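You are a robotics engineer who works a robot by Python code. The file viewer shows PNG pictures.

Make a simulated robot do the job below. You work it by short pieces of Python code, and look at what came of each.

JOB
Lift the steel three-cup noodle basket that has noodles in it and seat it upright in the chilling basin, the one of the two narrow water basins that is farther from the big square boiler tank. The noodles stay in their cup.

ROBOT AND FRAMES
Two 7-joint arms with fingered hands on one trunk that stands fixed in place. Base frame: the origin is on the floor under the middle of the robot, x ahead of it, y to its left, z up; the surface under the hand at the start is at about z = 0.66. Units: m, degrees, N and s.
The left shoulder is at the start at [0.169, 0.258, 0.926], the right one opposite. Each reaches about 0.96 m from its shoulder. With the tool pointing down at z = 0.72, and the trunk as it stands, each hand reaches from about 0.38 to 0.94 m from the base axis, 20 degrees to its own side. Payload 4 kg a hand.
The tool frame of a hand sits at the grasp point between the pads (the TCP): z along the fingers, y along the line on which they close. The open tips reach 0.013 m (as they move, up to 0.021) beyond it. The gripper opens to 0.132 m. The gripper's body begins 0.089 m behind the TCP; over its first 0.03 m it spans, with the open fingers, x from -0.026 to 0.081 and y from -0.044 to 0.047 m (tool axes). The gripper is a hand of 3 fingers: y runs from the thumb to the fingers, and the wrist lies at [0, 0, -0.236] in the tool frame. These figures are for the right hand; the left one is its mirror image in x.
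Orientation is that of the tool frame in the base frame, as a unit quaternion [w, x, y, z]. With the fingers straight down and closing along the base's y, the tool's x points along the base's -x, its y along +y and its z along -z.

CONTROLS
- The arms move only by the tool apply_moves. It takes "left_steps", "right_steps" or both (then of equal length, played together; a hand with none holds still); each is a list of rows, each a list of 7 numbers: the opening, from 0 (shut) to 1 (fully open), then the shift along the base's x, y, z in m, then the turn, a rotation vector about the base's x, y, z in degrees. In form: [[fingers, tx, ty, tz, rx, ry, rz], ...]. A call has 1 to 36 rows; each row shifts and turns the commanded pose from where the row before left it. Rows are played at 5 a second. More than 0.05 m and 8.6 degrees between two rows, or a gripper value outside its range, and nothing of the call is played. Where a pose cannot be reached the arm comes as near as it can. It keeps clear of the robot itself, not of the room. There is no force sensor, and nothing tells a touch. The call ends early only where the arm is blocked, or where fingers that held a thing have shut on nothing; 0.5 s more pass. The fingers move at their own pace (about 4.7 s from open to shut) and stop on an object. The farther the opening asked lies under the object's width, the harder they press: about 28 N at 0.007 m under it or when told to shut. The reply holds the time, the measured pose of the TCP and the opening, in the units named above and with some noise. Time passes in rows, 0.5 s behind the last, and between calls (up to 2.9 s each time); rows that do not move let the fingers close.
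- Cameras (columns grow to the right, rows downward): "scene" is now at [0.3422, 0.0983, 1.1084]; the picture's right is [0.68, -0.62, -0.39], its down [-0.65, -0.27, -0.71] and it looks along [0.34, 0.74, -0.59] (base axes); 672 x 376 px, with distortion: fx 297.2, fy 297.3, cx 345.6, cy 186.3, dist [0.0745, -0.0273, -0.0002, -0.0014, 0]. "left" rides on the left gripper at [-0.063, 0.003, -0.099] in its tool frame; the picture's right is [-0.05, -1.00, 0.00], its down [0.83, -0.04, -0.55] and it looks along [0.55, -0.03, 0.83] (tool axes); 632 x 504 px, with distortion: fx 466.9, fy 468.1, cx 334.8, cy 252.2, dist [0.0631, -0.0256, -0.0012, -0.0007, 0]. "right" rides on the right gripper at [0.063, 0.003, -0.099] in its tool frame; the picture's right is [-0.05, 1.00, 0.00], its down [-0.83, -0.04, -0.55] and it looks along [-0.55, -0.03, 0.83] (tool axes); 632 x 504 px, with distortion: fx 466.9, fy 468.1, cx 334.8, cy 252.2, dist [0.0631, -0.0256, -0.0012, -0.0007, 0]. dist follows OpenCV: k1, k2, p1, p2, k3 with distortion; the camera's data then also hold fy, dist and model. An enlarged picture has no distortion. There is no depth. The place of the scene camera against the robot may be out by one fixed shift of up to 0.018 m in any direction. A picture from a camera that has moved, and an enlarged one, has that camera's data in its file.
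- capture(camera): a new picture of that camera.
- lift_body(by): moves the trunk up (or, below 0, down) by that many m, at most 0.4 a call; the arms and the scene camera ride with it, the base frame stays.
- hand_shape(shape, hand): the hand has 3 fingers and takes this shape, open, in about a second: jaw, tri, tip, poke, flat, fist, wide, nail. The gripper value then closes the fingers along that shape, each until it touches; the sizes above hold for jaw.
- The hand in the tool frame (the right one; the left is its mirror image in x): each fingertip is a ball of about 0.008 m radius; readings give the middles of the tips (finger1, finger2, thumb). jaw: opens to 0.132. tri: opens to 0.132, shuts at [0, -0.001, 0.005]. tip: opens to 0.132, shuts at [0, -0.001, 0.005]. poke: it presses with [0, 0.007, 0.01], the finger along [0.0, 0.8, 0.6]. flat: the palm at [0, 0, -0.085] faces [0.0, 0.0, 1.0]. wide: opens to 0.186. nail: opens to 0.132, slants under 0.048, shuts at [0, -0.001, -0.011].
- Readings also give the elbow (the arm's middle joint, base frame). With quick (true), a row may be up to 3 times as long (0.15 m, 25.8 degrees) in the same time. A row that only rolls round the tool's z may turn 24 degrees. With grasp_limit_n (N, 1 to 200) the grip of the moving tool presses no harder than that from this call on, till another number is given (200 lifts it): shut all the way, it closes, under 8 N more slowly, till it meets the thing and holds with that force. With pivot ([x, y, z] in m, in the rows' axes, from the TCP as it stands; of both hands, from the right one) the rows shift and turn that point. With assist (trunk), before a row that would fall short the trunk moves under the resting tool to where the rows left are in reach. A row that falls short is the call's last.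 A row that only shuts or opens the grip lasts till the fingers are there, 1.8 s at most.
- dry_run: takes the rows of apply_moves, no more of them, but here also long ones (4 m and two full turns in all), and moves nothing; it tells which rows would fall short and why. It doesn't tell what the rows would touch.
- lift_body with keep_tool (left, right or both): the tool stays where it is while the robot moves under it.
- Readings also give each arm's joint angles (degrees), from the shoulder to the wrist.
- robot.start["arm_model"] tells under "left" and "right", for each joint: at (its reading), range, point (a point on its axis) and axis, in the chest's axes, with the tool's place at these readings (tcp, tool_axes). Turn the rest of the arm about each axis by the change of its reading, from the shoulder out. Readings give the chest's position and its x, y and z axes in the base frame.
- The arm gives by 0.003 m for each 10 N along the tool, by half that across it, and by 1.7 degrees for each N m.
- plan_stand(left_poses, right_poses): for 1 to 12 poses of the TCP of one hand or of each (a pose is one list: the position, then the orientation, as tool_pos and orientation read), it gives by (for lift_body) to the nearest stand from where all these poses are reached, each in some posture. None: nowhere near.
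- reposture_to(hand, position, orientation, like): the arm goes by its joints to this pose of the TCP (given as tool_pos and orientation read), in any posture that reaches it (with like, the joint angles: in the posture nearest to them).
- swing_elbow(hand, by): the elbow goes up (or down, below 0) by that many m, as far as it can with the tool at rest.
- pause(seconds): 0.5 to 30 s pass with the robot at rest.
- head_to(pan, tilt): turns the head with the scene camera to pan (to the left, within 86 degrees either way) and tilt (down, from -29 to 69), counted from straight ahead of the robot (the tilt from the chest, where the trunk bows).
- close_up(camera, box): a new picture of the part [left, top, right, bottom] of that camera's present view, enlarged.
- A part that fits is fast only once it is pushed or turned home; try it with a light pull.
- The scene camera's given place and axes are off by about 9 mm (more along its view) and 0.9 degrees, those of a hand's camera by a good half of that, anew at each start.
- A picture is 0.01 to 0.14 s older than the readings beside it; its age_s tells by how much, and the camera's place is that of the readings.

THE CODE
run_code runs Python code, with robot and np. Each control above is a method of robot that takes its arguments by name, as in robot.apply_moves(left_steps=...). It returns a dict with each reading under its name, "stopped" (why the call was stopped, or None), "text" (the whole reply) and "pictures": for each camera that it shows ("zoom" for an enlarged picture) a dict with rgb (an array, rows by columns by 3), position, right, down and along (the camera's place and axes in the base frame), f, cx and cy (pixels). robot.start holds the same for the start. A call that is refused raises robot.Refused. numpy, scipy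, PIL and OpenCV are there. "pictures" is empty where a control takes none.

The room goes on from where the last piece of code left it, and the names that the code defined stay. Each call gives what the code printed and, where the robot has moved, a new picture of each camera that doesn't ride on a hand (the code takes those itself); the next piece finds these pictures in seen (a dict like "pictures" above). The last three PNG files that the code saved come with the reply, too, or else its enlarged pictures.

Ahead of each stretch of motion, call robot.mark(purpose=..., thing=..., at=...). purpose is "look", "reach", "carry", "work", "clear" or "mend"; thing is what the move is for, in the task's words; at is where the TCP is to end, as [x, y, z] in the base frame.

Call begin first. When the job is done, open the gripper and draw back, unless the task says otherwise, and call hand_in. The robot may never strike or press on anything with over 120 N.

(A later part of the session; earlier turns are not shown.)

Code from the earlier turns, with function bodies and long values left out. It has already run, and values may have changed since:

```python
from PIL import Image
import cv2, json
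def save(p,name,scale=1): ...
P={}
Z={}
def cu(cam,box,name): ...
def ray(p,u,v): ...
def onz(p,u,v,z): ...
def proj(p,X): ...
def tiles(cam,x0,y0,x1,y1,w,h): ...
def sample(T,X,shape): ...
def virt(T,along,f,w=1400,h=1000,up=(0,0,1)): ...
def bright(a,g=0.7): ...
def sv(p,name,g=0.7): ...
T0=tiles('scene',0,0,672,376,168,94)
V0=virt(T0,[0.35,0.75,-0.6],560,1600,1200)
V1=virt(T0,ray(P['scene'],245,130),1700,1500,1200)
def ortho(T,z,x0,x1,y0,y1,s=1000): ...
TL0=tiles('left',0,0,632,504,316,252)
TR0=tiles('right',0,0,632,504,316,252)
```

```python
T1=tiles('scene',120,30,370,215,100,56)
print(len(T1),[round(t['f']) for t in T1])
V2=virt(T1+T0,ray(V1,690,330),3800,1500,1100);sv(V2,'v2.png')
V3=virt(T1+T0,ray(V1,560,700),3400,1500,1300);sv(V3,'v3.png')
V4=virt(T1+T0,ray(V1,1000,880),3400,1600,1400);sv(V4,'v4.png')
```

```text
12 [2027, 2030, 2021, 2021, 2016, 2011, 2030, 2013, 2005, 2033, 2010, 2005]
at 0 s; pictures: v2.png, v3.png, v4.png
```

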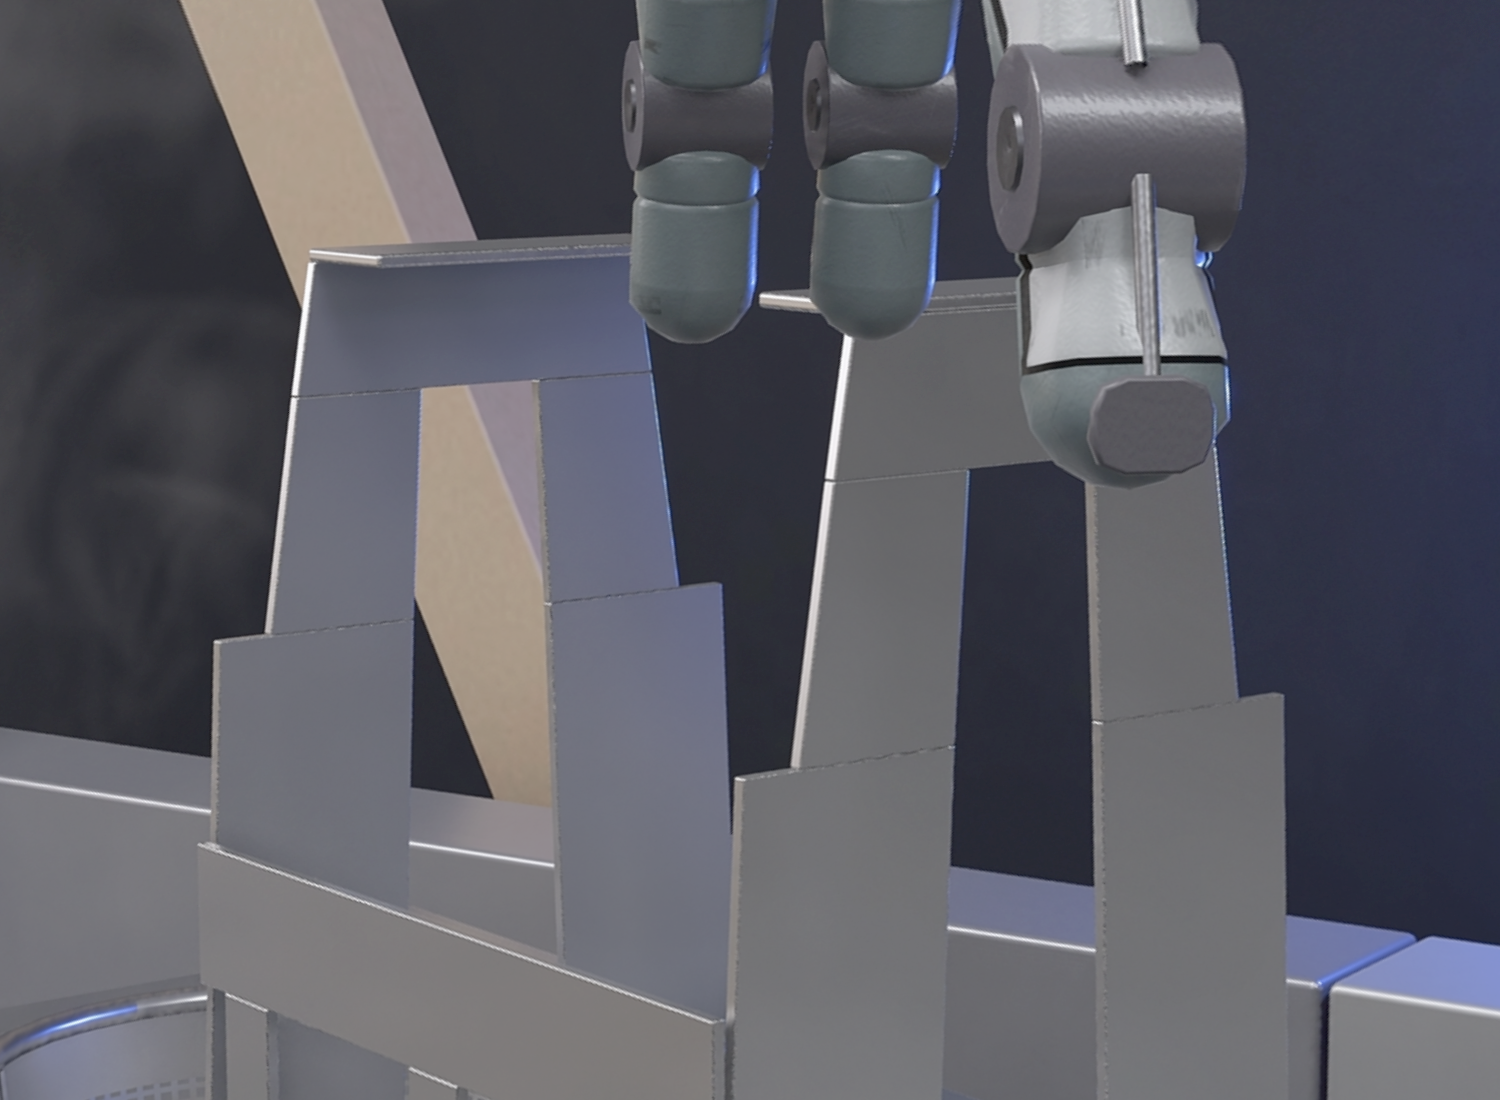

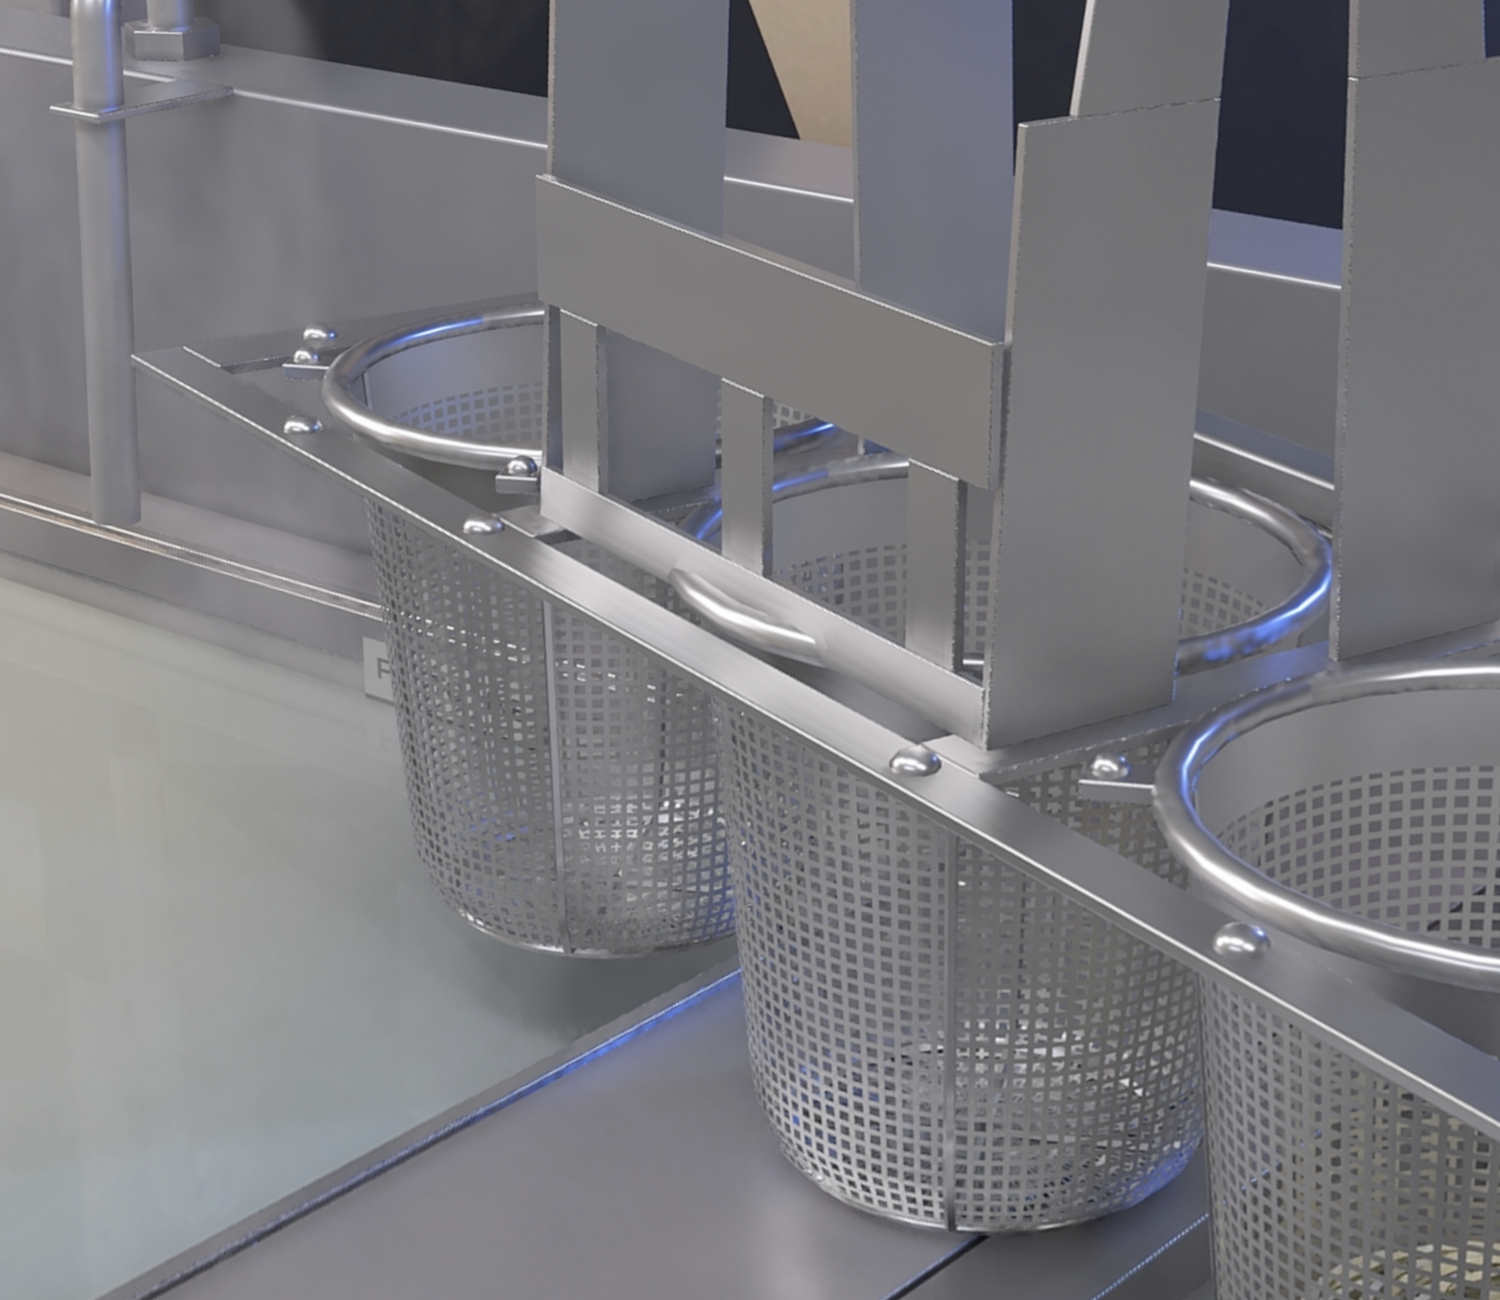

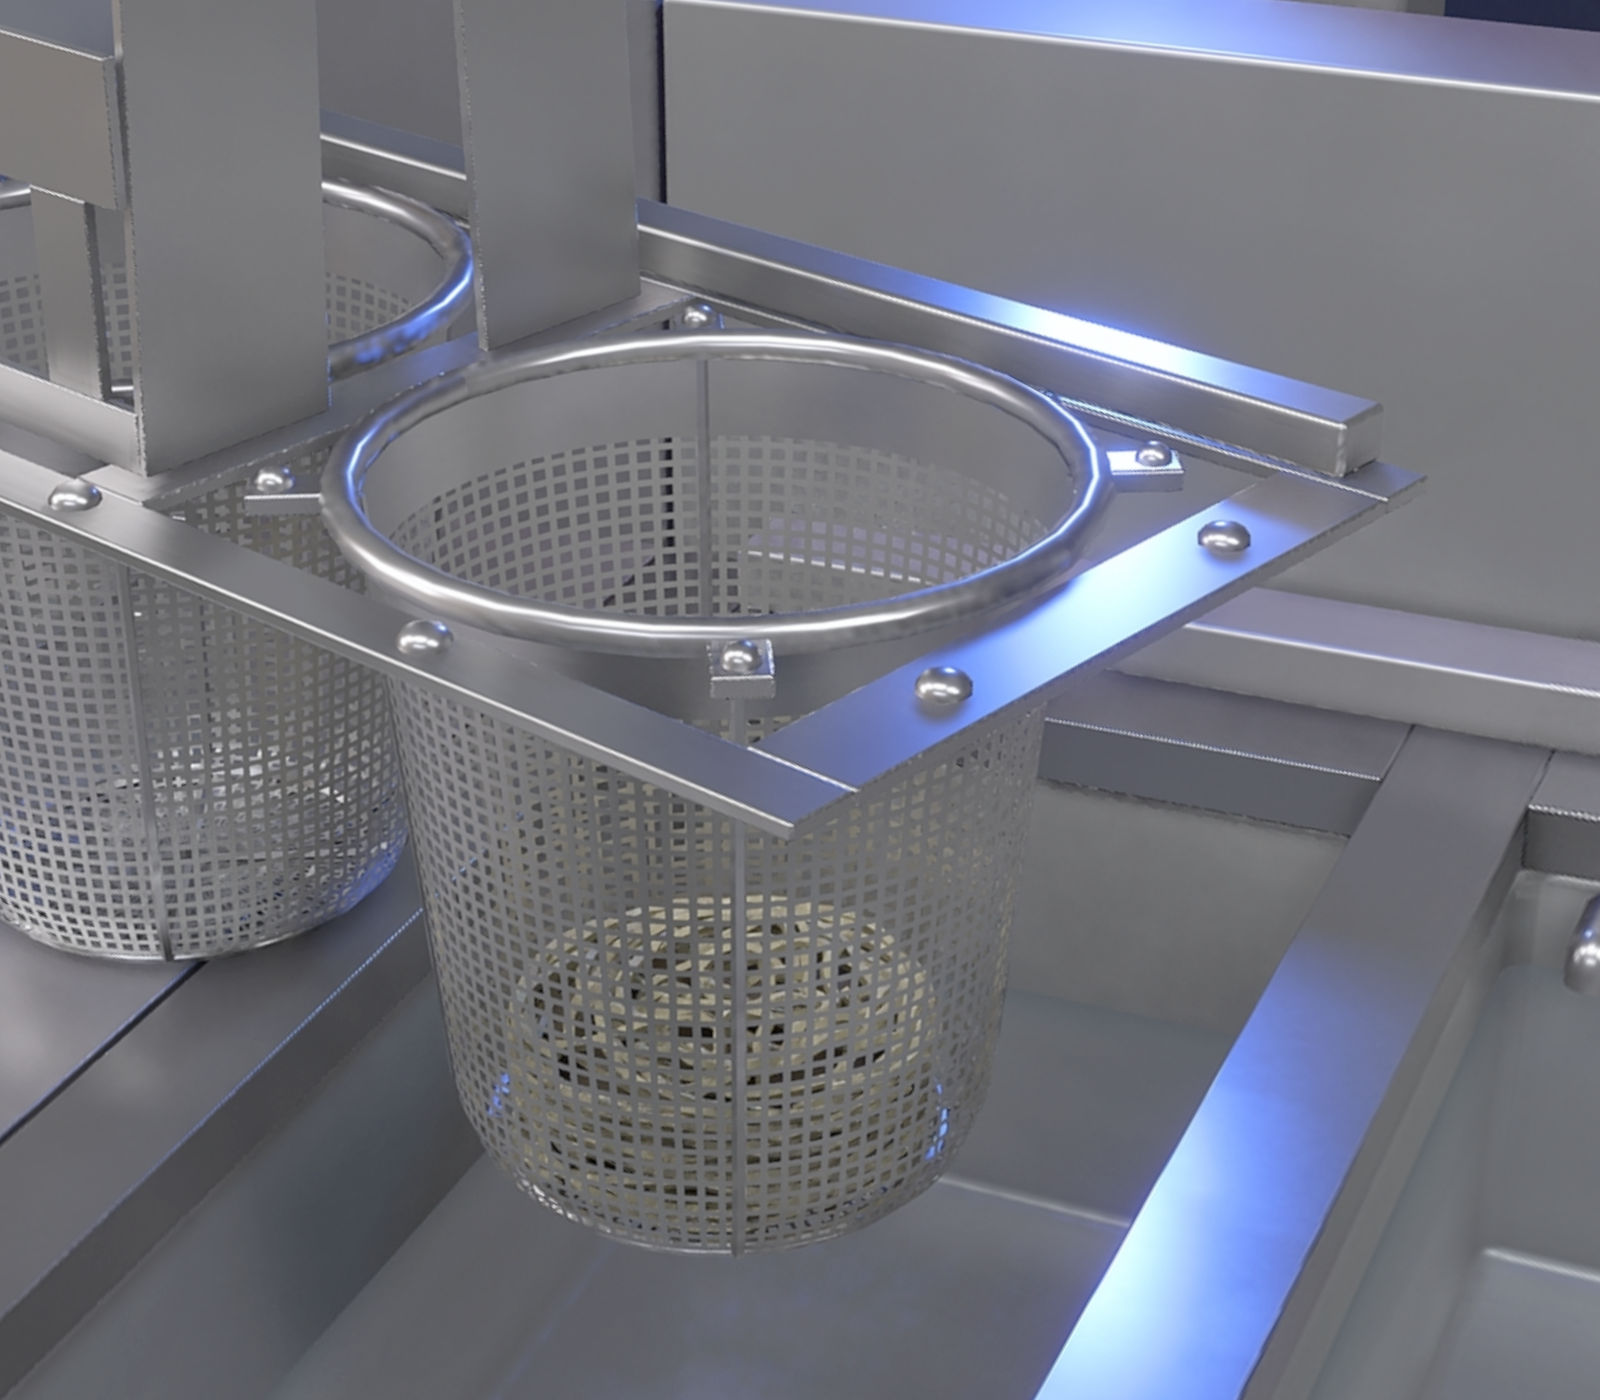

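```python
from scipy.optimize import least_squares
from scipy.spatial.transform import Rotation as Rot
obs=[(V4,791,829,'L,-W,hf'),(V4,1425,476,'L,W,hf'),(V3,133,357,'-L,-W,hf'),
(V3,988,747,'p+t,-w1,hf'),(V3,1173,702,'p+t,-w0,hf'),(V4,487,350,'p+t,w0,hf'),(V4,640,292,'p+t,w1,hf'),
(V2,742,779,'p+t,-w1,h1'),(V2,1283,694,'p+t,w1,h1'),(V2,953,746,'p+t,-w0,h1'),(V2,1102,722,'p+t,w0,h1'),(V2,968,470,'p+t,-w0,h2'),(V2,833,481,'p+t,-w3,h2'),(V2,800,768,'p+t,-w2,h1'),(V2,1239,698,'p+t,w2,h1'),
(V2,220,641,'-p,-w1,h1'),(V2,722,584,'-p,w1,h1'),(V2,414,619,'-p,-w0,h1'),(V2,551,603,'-p,w0,h1'),(V2,421,388,'-p,-w0,h2'),(V2,539,380,'-p,w0,h2'),(V2,297,397,'-p,-w3,h2'),(V2,652,372,'-p,w3,h2'),
(V2,311,251,'-p-t,-w4,h3'),(V2,381,256,'-p+fl,-w4,h3'),(V2,760,293,'p-fl,-w4,h3'),(V2,735,777,'p,-w1,h1'),
(V2,200,845,'-pb,-wb,hb1'),(V2,716,1023,'pb,-wb,hb1'),(V3,538,300,'-pb,-wb,hb0'),(V3,990,488,'pb,-wb,hb0'),(V2,726,1020,'pb,-wb+tb,hb1'),
(V3,952,1230,'rb,-rb,0'),(V3,567,955,'-s+rb,-rb,0'),(V4,736,1256,'s+rb,-rb,0'),
(V4,741,655,'s+q,-q,hr'),(V4,1153,453,'s+q,q,hr'),(V4,272,479,'s-q,-q,hr'),(V4,699,316,'s-q,q,hr'),(V3,520,466,'-s+q,-q,hr'),(V3,307,356,'-s-q,-q,hr')]
init=dict(L=.28,W=.1,hf=.15,p=.09,t=.003,w1=.08,w0=.02,w2=.07,w3=.06,w4=.055,h1=.28,h2=.33,h3=.37,fl=.03,pb=.09,wb=.085,tb=.003,hb1=.24,hb0=.2,rb=.035,s=.18,q=.065,hr=.16)
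names=list(init)
def res(x):
    D=dict(zip(names,x[5:]));R=Rot.from_euler('ZYX',x[2:5],degrees=True).as_matrix();o=np.array([x[0],x[1],0.66])
    return np.concatenate([proj(V,o+R@np.array(eval(e,{},D)))[0,:2]-[u,v] for V,u,v,e in obs])
s_=least_squares(res,[.49,.9,-61,0,0]+list(init.values()),x_scale='jac')
print(s_.x[:5].round(4),np.abs(s_.fun).max(),s_.fun.std());BD=dict(zip(names,s_.x[5:].round(4)));print({k:float(v) for k,v in BD.items()})
Bo=np.array([*s_.x[:2],0.66]);BR=Rot.from_euler('ZYX',s_.x[2:5],degrees=True).as_matrix()
for e in ['p,0,h3','-p,0,h3','0,-wb,hb1','p,-w1,h1']: print(e,(Bo+BR@np.array(eval(e,{},BD))).round(4))
# check the scene camera with the left fingertips
def Rq(q): return Rot.from_quat([q[1],q[2],q[3],q[0]]).as_matrix()
st=robot.start
for ft in st['left_fingertips']:
    X=np.array(st['left_tool_pos'])+Rq(st['left_orientation'])@np.array(ft);print(X.round(4),proj(V2,X).round(1))
for ft in st['right_fingertips']:
    X=np.array(st['right_tool_pos'])+Rq(st['right_orientation'])@np.array(ft);print(X.round(4),proj(V0,X).round(1))
V5=virt(T0,np.array([0.73,0.49,0.6])-T0[0]['position'],1300,1500,1300);sv(V5,'v5.png')
```

```text
[  0.4925   0.9042 -63.1018  -0.2275  -0.3404] 16.41627836465159 4.381610153139348
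{'L': 0.3074, 'W': 0.1054, 'hf': 0.1603, 'p': 0.0972, 't': 0.001, 'w1': 0.0737, 'w0': 0.0198, 'w2': 0.0587, 'w3': 0.0507, 'w4': 0.0456, 'h1': 0.2993, 'h2': 0.3537, 'h3': 0.3873, 'fl': 0.0285, 'pb': 0.0973, 'wb': 0.0782, 'tb': 0.0027, 'hb1': 0.2526, 'hb0': 0.2204, 'rb': 0.041, 's': 0.1946, 'q': 0.0671, 'hr': 0.1648}
p,0,h3 [0.5378 0.8199 1.0477]
-p,0,h3 [0.4499 0.9933 1.0469]
0,-wb,hb1 [0.4237 0.8704 0.9131]
p,-w1,h1 [0.4718 0.786  0.9601]
[0.4571 0.5589 1.0616] [[9.545e+02 3.574e+02 5.000e-01]]
[0.433  0.5586 1.0618] [[7.66e+02 3.60e+02 5.00e-01]]
[0.445  0.41   1.0625] [[1.2346e+03 5.1550e+02 3.0000e-01]]
[0.4703 0.1524 0.9809] [[1.1295e+03 7.5080e+02 2.0000e-01]]
[0.4942 0.1523 0.981 ] [[1.1866e+03 7.2350e+02 2.0000e-01]]
[0.4829 0.003  0.9811] [[2.5740e+03 1.8563e+03 1.0000e-01]]
at 0 s; pictures: v5.png
```

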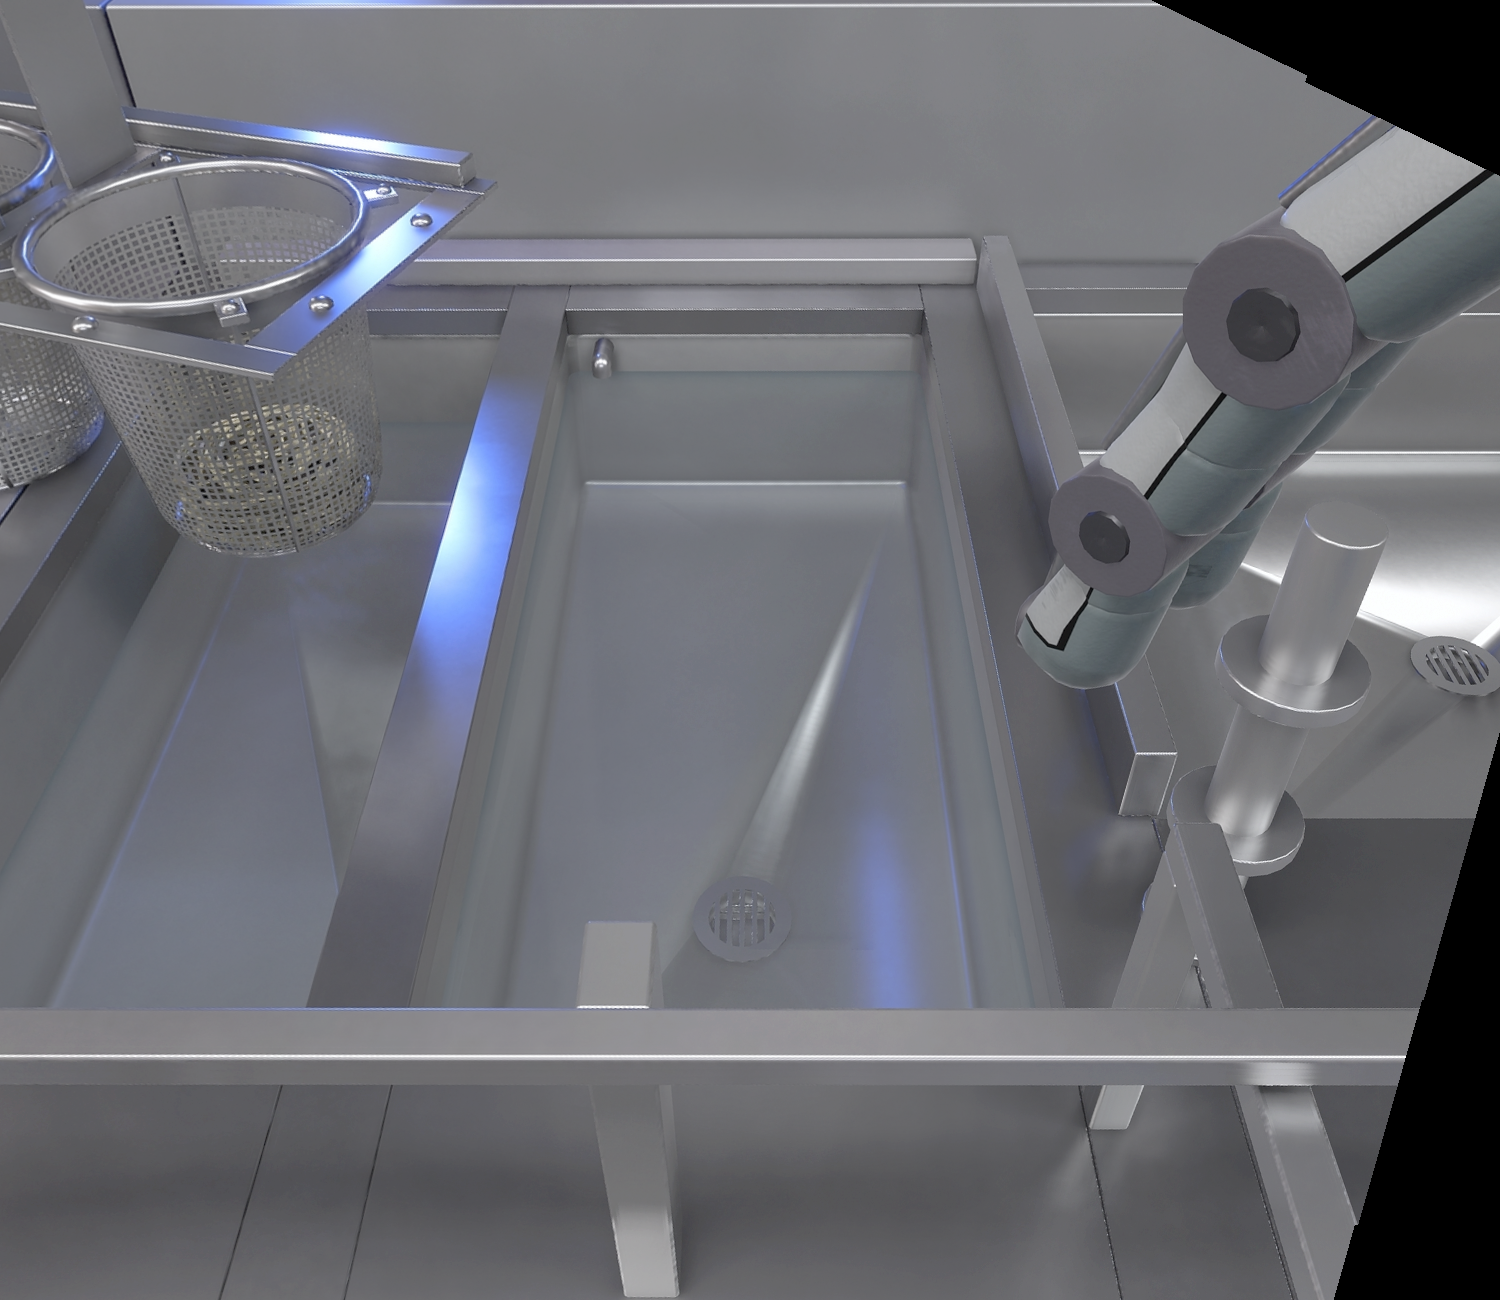

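```python
for (V,u,v,e),r in zip(obs,s_.fun.reshape(-1,2)):
    if np.abs(r).max()>5: print(e,r.round(1))
VL=virt(TL0,P['left']['along'],1100,1500,1200,up=-P['left']['down']);sv(VL,'vl.png',0.9)
VR=virt(TR0,P['right']['along'],1100,1500,1200,up=-P['right']['down']);sv(VR,'vr.png',0.75)
V6=virt(T0,ray(V0,450,720),1500,1700,1100);sv(V6,'v6.png')
```

```text
L,-W,hf [-0.6 -6.4]
p+t,-w1,hf [13.4  0. ]
p+t,-w0,hf [16.4 -2.5]
p+t,w0,hf [-15.7   7.9]
p+t,w1,hf [-11.6   8.2]
p+t,w1,h1 [ 7.  -0.5]
p+t,-w0,h2 [-10.6  -0.4]
-p,-w1,h1 [-6.5 -0.1]
-p,-w0,h2 [-10.4   0.9]
-p,w0,h2 [10.7 -0.9]
at 0 s; pictures: vl.png, vr.png, v6.png
```

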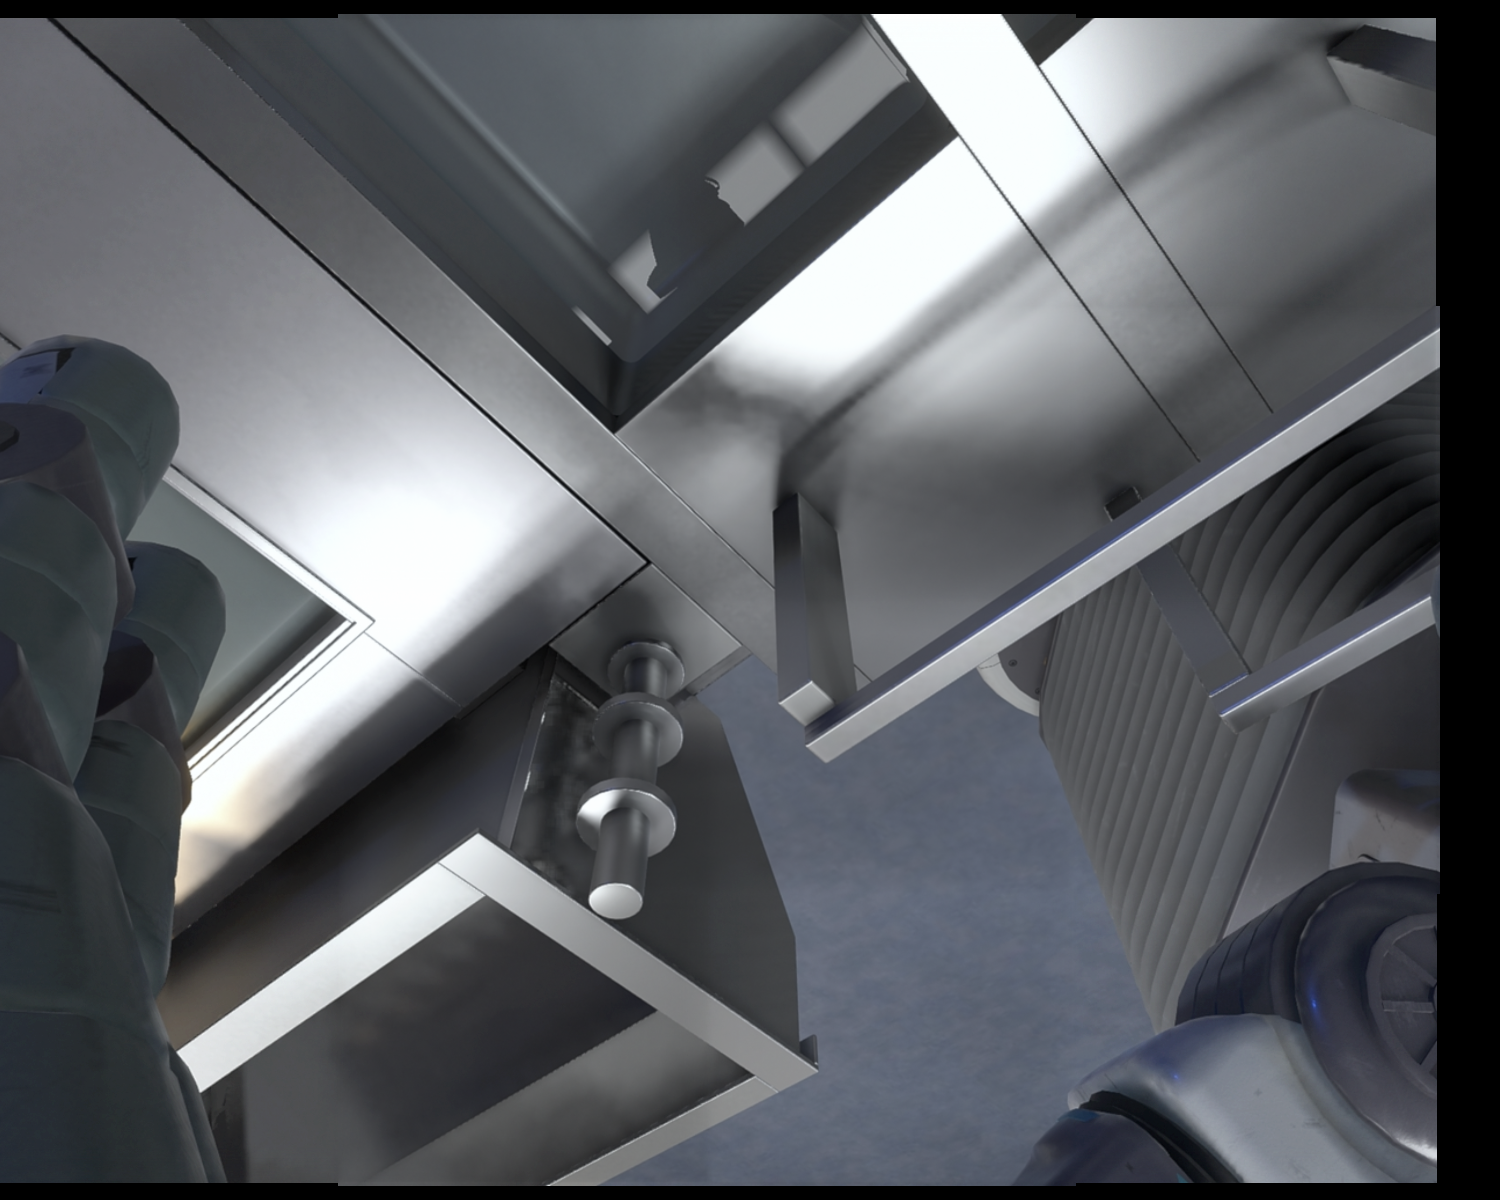

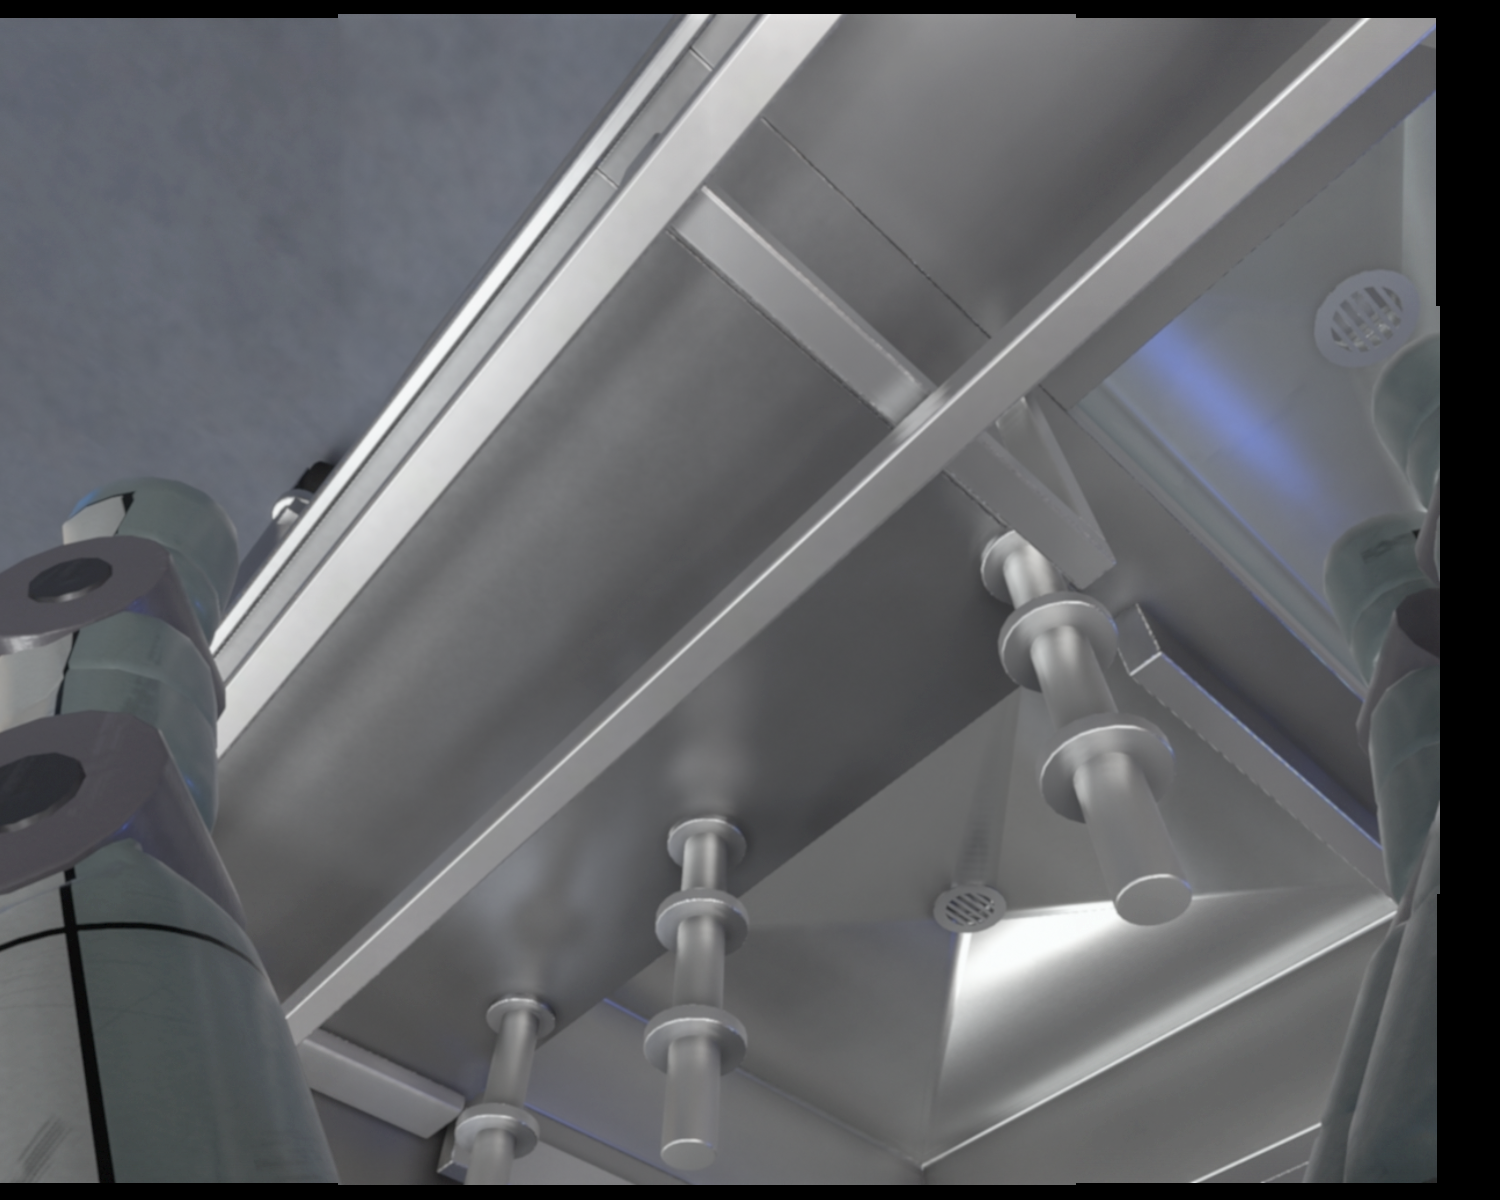

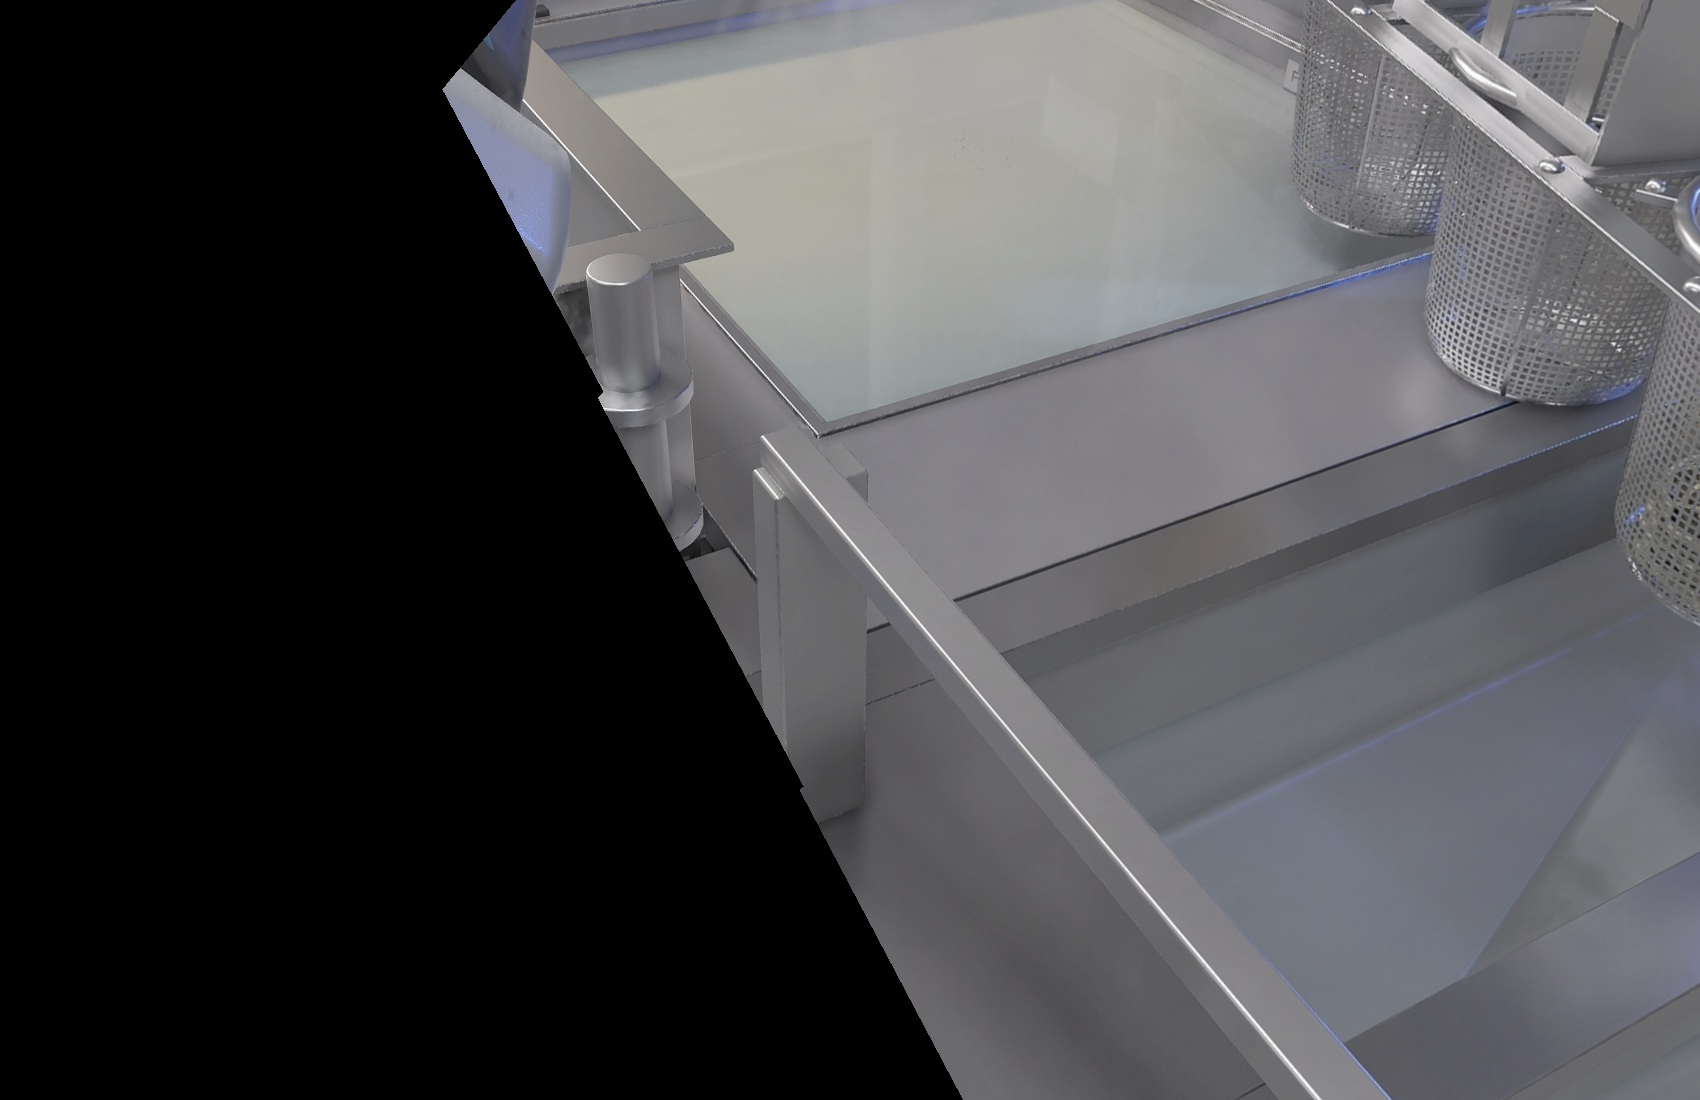

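```python
import re
def camR(p): 
    M=np.stack([p['right'],p['down'],p['along']],1);u,_,vt=np.linalg.svd(M);return u@vt
def tag(V,cam,base): V['cam']=cam;V['R0']=camR(base);return V
for V in [V0,V1,V2,V3,V4,V5,V6]: tag(V,'s',P['scene'])
tag(VL,'l',P['left']);tag(VR,'r',P['right'])
def corr(V,D):
    c=V['cam'];R0=V['R0']
    dR=Rot.from_rotvec(R0@np.array([D[c+'_r%d'%i] for i in range(3)])).as_matrix()
    q=dict(V);q['position']=np.array(V['position'])+R0@np.array([D[c+'_t%d'%i] for i in range(3)])
    for k in ['right','down','along']: q[k]=dR@np.array(V[k])
    return q
OB=[]  # view,u,v,frame,expr,sigma
for V,u,v,e in obs:
    e=e.replace('w0,hf','w0f,hf').replace('w0,h2','w0t,h2').replace('w1,hf','w1f,hf')
    if e.startswith('p+t') and e.endswith('hf'): e=e+'2'
    OB.append((V,u,v,'B',e,2.5))
n=[0]
def S(V,u,v,e,sg=1.5):
    if '?' in e: n[0]+=1;e=e.replace('?','x%d'%n[0])
    OB.append((V,u,v,'S',e,sg))
S(V5,567,309,'af,b2,zc');S(V5,923,309,'af,b3,zc');S(V5,506,309,'af,b1,zc')
for u,v,b in [(282,1087,1),(220,1298,1),(390,1087,2),(345,1298,2),(1081,1087,3),(1122,1298,3)]: S(V5,u,v,'?,b%d,zc'%b)
for u,v,b in [(868,704,'0'),(1636,414,'0'),(955,600,'g'),(1518,402,'g')]: S(V6,u,v,'?,b%s,zc'%b)
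S(VL,614,432,'an,b0,zc');S(VL,958,136,'an,b1,zc');S(VL,1038,66,'an,b2,zc')
for u,v,b in [(1198,460,'1'),(1272,411,'2'),(773,587,'0'),(185,20,'0'),(648,564,'g'),(50,20,'g')]: S(VL,u,v,'?,b%s,zc'%b)
S(VR,1069,409,'an,b3,zc');S(VR,763,119,'?,b3,zc');S(VR,1436,90,'an,?,zc')
for nm,A,B in [('boil',(V6,820,434),(VL,373,622)),('rack',(V6,733,246),(VL,478,833)),('postl',(V6,619,269),(VL,616,901)),('rail',(V6,762,437),(VL,829,763)),
  ('drain',(V5,742,918),(VR,1367,317)),('sdrain',(V5,1456,664),(VR,969,908)),('bar1',(V5,1137,753),(VR,1160,654)),('bar2',(V5,1175,753),(VR,1132,674)),('postr',(V5,1347,526),(VR,1154,900))]:
    for o in (A,B): S(*o,f'{nm}_a,{nm}_b,{nm}_z',2.5)
def tipW(st,h,i): return np.array(st[h+'_tool_pos'])+Rq(st[h+'_orientation'])@np.array(st[h+'_fingertips'][i])
def Wp(V,u,v,X,sg): OB.append((V,u,v,'W',','.join('%.5f'%x for x in X),sg))
Wp(V2,873,280,tipW(st,'left',0),8);Wp(V2,692,283,tipW(st,'left',1),8);Wp(V2,1127,390,tipW(st,'left',2),12);Wp(V5,1085,625,tipW(st,'right',0),10)
Wp(VL,95,420,tipW(st,'left',0),12);Wp(VL,165,605,tipW(st,'left',1),12);Wp(VR,160,555,tipW(st,'right',2),12);Wp(VR,1388,578,tipW(st,'right',1),12)
D={k:float(v) for k,v in BD.items()};D.update(w0f=.022,w0t=.018,w1f=.075,hf2=.16,Bx=.49,By=.9,Byaw=-63.,Bp=0.,Br=0.,Bz=0.,psi=45.,zc=.66)
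PR={'Bp':(0,.1),'Br':(0,.1),'Bz':(0,.0005),'zc':(.66,.004),'t':(.002,.0005)}
for c,(a,b) in dict(s=(.012,.9),l=(.004,.5),r=(.004,.5)).items():
    for i in range(3): PR[f'{c}_t{i}']=(0,a);PR[f'{c}_r{i}']=(0,np.radians(b));D[f'{c}_t{i}']=0.;D[f'{c}_r{i}']=0.
def world(fr,x,D):
    x=np.array(x,float)
    if fr=='W': return x
    if fr=='S':
        c,s=np.cos(np.radians(D['psi'])),np.sin(np.radians(D['psi']));return np.array([c*x[0]+s*x[1],s*x[0]-c*x[1],x[2]])
    return np.array([D[fr+'x'],D[fr+'y'],D['zc']+D[fr+'z']])+Rot.from_euler('ZYX',[D[fr+'yaw'],D[fr+'p'],D[fr+'r']],degrees=True).apply(x)
def solve():
    for V,u,v,fr,e,sg in OB:
        for i,part in enumerate(e.split(',')):
            for nm in re.findall(r'[A-Za-z_]\w*',part):
                if nm not in D:
                    X=onz(V,u,v,.7);D[nm]=[(X[0]+X[1])/2**.5,(X[0]-X[1])/2**.5,.7][i]
    ks=list(D);cs=[compile(o[4],'','eval') for o in OB]
    def f(x):
        d=dict(zip(ks,x));cc={}
        r=[]
        for (V,u,v,fr,e,sg),c in zip(OB,cs):
            if id(V) not in cc: cc[id(V)]=corr(V,d)
            r.append((proj(cc[id(V)],world(fr,eval(c,{},d),d))[0,:2]-[u,v])/sg)
        return np.concatenate(r+[[(d[k]-m)/s for k,(m,s) in PR.items()]])
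    s=least_squares(f,[D[k] for k in ks],x_scale='jac',max_nfev=30)
    D.update(zip(ks,map(float,s.x)));sd=np.sqrt(np.diag(np.linalg.pinv(s.jac.T@s.jac)))
    for o,r in zip(OB,s.fun[:2*len(OB)].reshape(-1,2)):
        if np.abs(r).max()>2: print('res',o[0]['cam'],o[1:],r.round(1))
    print('; '.join(f'{k} {D[k]:.4f}±{e:.4f}' for k,e in zip(ks,sd) if not re.match(r'x\d',k)))
solve()
```

```text
L 0.3021±0.0020; W 0.1032±0.0008; hf 0.1565±0.0014; p 0.0947±0.0007; t 0.0022±0.0004; w1 0.0708±0.0006; w0 0.0195±0.0004; w2 0.0575±0.0006; w3 0.0496±0.0005; w4 0.0439±0.0006; h1 0.2939±0.0017; h2 0.3474±0.0020; h3 0.3804±0.0022; fl 0.0271±0.0007; pb 0.0957±0.0008; wb 0.0764±0.0007; tb 0.0027±0.0007; hb1 0.2481±0.0015; hb0 0.2165±0.0015; rb 0.0404±0.0019; s 0.1915±0.0013; q 0.0659±0.0005; hr 0.1618±0.0014; w0f 0.0244±0.0005; w0t 0.0165±0.0004; w1f 0.0762±0.0007; hf2 0.1581±0.0014; Bx 0.5012±0.0018; By 0.8854±0.0053; Byaw -63.5554±0.2128; Bp 0.0304±0.0829; Br -0.0340±0.0842; Bz 0.0000±0.0005; psi 44.7474±0.1974; zc 0.6608±0.0024; s_t0 0.0119±0.0013; s_r0 0.0073±0.0019; s_t1 0.0070±0.0010; s_r1 0.0016±0.0028; s_t2 0.0042±0.0013; s_r2 0.0061±0.0022; l_t0 -0.0074±0.0015; l_r0 0.0059±0.0030; l_t1 0.0005±0.0011; l_r1 -0.0029±0.0049; l_t2 0.0024±0.0013; l_r2 -0.0051±0.0038; r_t0 -0.0014±0.0012; r_r0 -0.0106±0.0043; r_t1 0.0005±0.0012; r_r1 -0.0127±0.0039; r_t2 -0.0085±0.0015; r_r2 0.0053±0.0034; af 1.1405±0.0048; b2 0.0466±0.0023; b3 0.2965±0.0024; b1 0.0063±0.0023; b0 -0.2034±0.0029; bg -0.2435±0.0031; an 0.5813±0.0014; boil_a 0.5910±0.0019; boil_b -0.3830±0.0044; boil_z 0.6632±0.0033; rack_a 0.5240±0.0014; rack_b -0.3246±0.0033; rack_z 0.8118±0.0019; postl_a 0.4657±0.0013; postl_b -0.2937±0.0031; postl_z 0.8307±0.0017; rail_a 0.4661±0.0013; rail_b -0.1717±0.0027; rail_z 0.8310±0.0016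; drain_a 0.7576±0.0160; drain_b 0.1710±0.0027; drain_z 0.4809±0.0228; sdrain_a 0.9376±0.0488; sdrain_b 0.6407±0.0366; sdrain_z 0.5098±0.0464; bar1_a 0.6921±0.0116; bar1_b 0.3419±0.0054; bar1_z 0.6887±0.0128; bar2_a 0.6892±0.0117; bar2_b 0.3566±0.0059; bar2_z 0.6919±0.0130; postr_a 0.6288±0.0089; postr_b 0.3587±0.0052; postr_z 0.8571±0.0069
at 0 s; pictures: none, as the robot has not moved
```

```python
from scipy.spatial.transform import Slerp
Zw=np.array([0,0,1.])
def qof(R): q=Rot.from_matrix(R).as_quat();return [float(q[3]),float(q[0]),float(q[1]),float(q[2])]
def toolR(yaw_w,roll=0,pitch=0):
    w=np.array([np.cos(np.radians(yaw_w)),np.sin(np.radians(yaw_w)),0]);R=np.stack([-Zw,np.cross(w,-Zw),w],1)
    return R@Rot.from_euler('y',pitch,degrees=True).as_matrix()@Rot.from_euler('z',roll,degrees=True).as_matrix()
def rows_from(poses,p0,R0):
    rows=[]
    for g,p,R in poses:
        rows.append([float(g),*map(float,p-p0),*map(float,Rot.from_matrix(R@R0.T).as_rotvec(degrees=True))]);p0,R0=p,R
    return rows
def ease(n,a=0.25):
    t=(np.arange(n)+.5)/n;v=np.minimum(1,np.minimum(t,1-t)/a);return np.cumsum(v)/v.sum()
def line(p0,R0,p1,R1,n,g0,g1,a=0.25):
    sl=Slerp([0,1],Rot.from_matrix([R0,R1]))
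    return [(g0+(g1-g0)*s,p0+(p1-p0)*s,sl(min(s,1)).as_matrix()) for s in ease(n,a)]
cp=np.array(st['left_tool_pos']);cR=Rq(st['left_orientation'])
ROLL=4.2
Rg=toolR(D['Byaw']+90,ROLL);print(Rg.round(3))
pg=world('B',[0,0.02,D['h3']-0.018],D);ppre=world('B',[0,-0.15,D['h3']-0.026],D)
Rp=toolR(D['psi']-90,ROLL);pp=world('S',[0.861,0.1715+0.02,D['zc']-0.154+D['h3']-0.018],D)
print(pg,ppre,pp)
path=line(cp,cR,ppre,Rg,18,1,0.62,0.2)
rows=rows_from(path,cp,cR);print(np.linalg.norm(np.array(rows)[:,4:],axis=1).max())
print(robot.dry_run(left_steps=rows))
full=path+[(0.62,pg,Rg),(0.85,pg+[0,0,.05],Rg)]+line(pg+[0,0,.05],Rg,np.array([pp[0],pp[1],pg[2]+.05]),Rp,8,.85,.85)+[(.85,pp,Rp)]
print(robot.dry_run(left_steps=rows_from(full,cp,cR)))
```

```text
[[-0.033 -0.444  0.895]
 [ 0.066  0.893  0.445]
 [-0.997  0.073  0.   ]]
[0.5193589  0.89425603 1.02321596] [0.36714063 0.81855133 1.0153167 ] [0.74630966 0.47012247 0.86922668]
6.389486401962935
{'stopped': None, 'text': 'every row is in reach\nleft fingertips at the last pose, as now bent (base frame): [[0.338, 0.884, 1.033], [0.337, 0.886, 1.009], [0.403, 0.752, 1.011]]', 'every row is in reach': '', 'left fingertips at the last pose, as now bent (base frame)': [[0.338, 0.884, 1.033], [0.337, 0.886, 1.009], [0.403, 0.752, 1.011]], 'pictures': {}}
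{'stopped': None, 'text': 'every row is in reach\nleft fingertips at the last pose, as now bent (base frame): [[0.8, 0.516, 0.887], [0.801, 0.518, 0.863], [0.695, 0.413, 0.865]]', 'every row is in reach': '', 'left fingertips at the last pose, as now bent (base frame)': [[0.8, 0.516, 0.887], [0.801, 0.518, 0.863], [0.695, 0.413, 0.865]], 'pictures': {}}
at 0 s; pictures: scene
```

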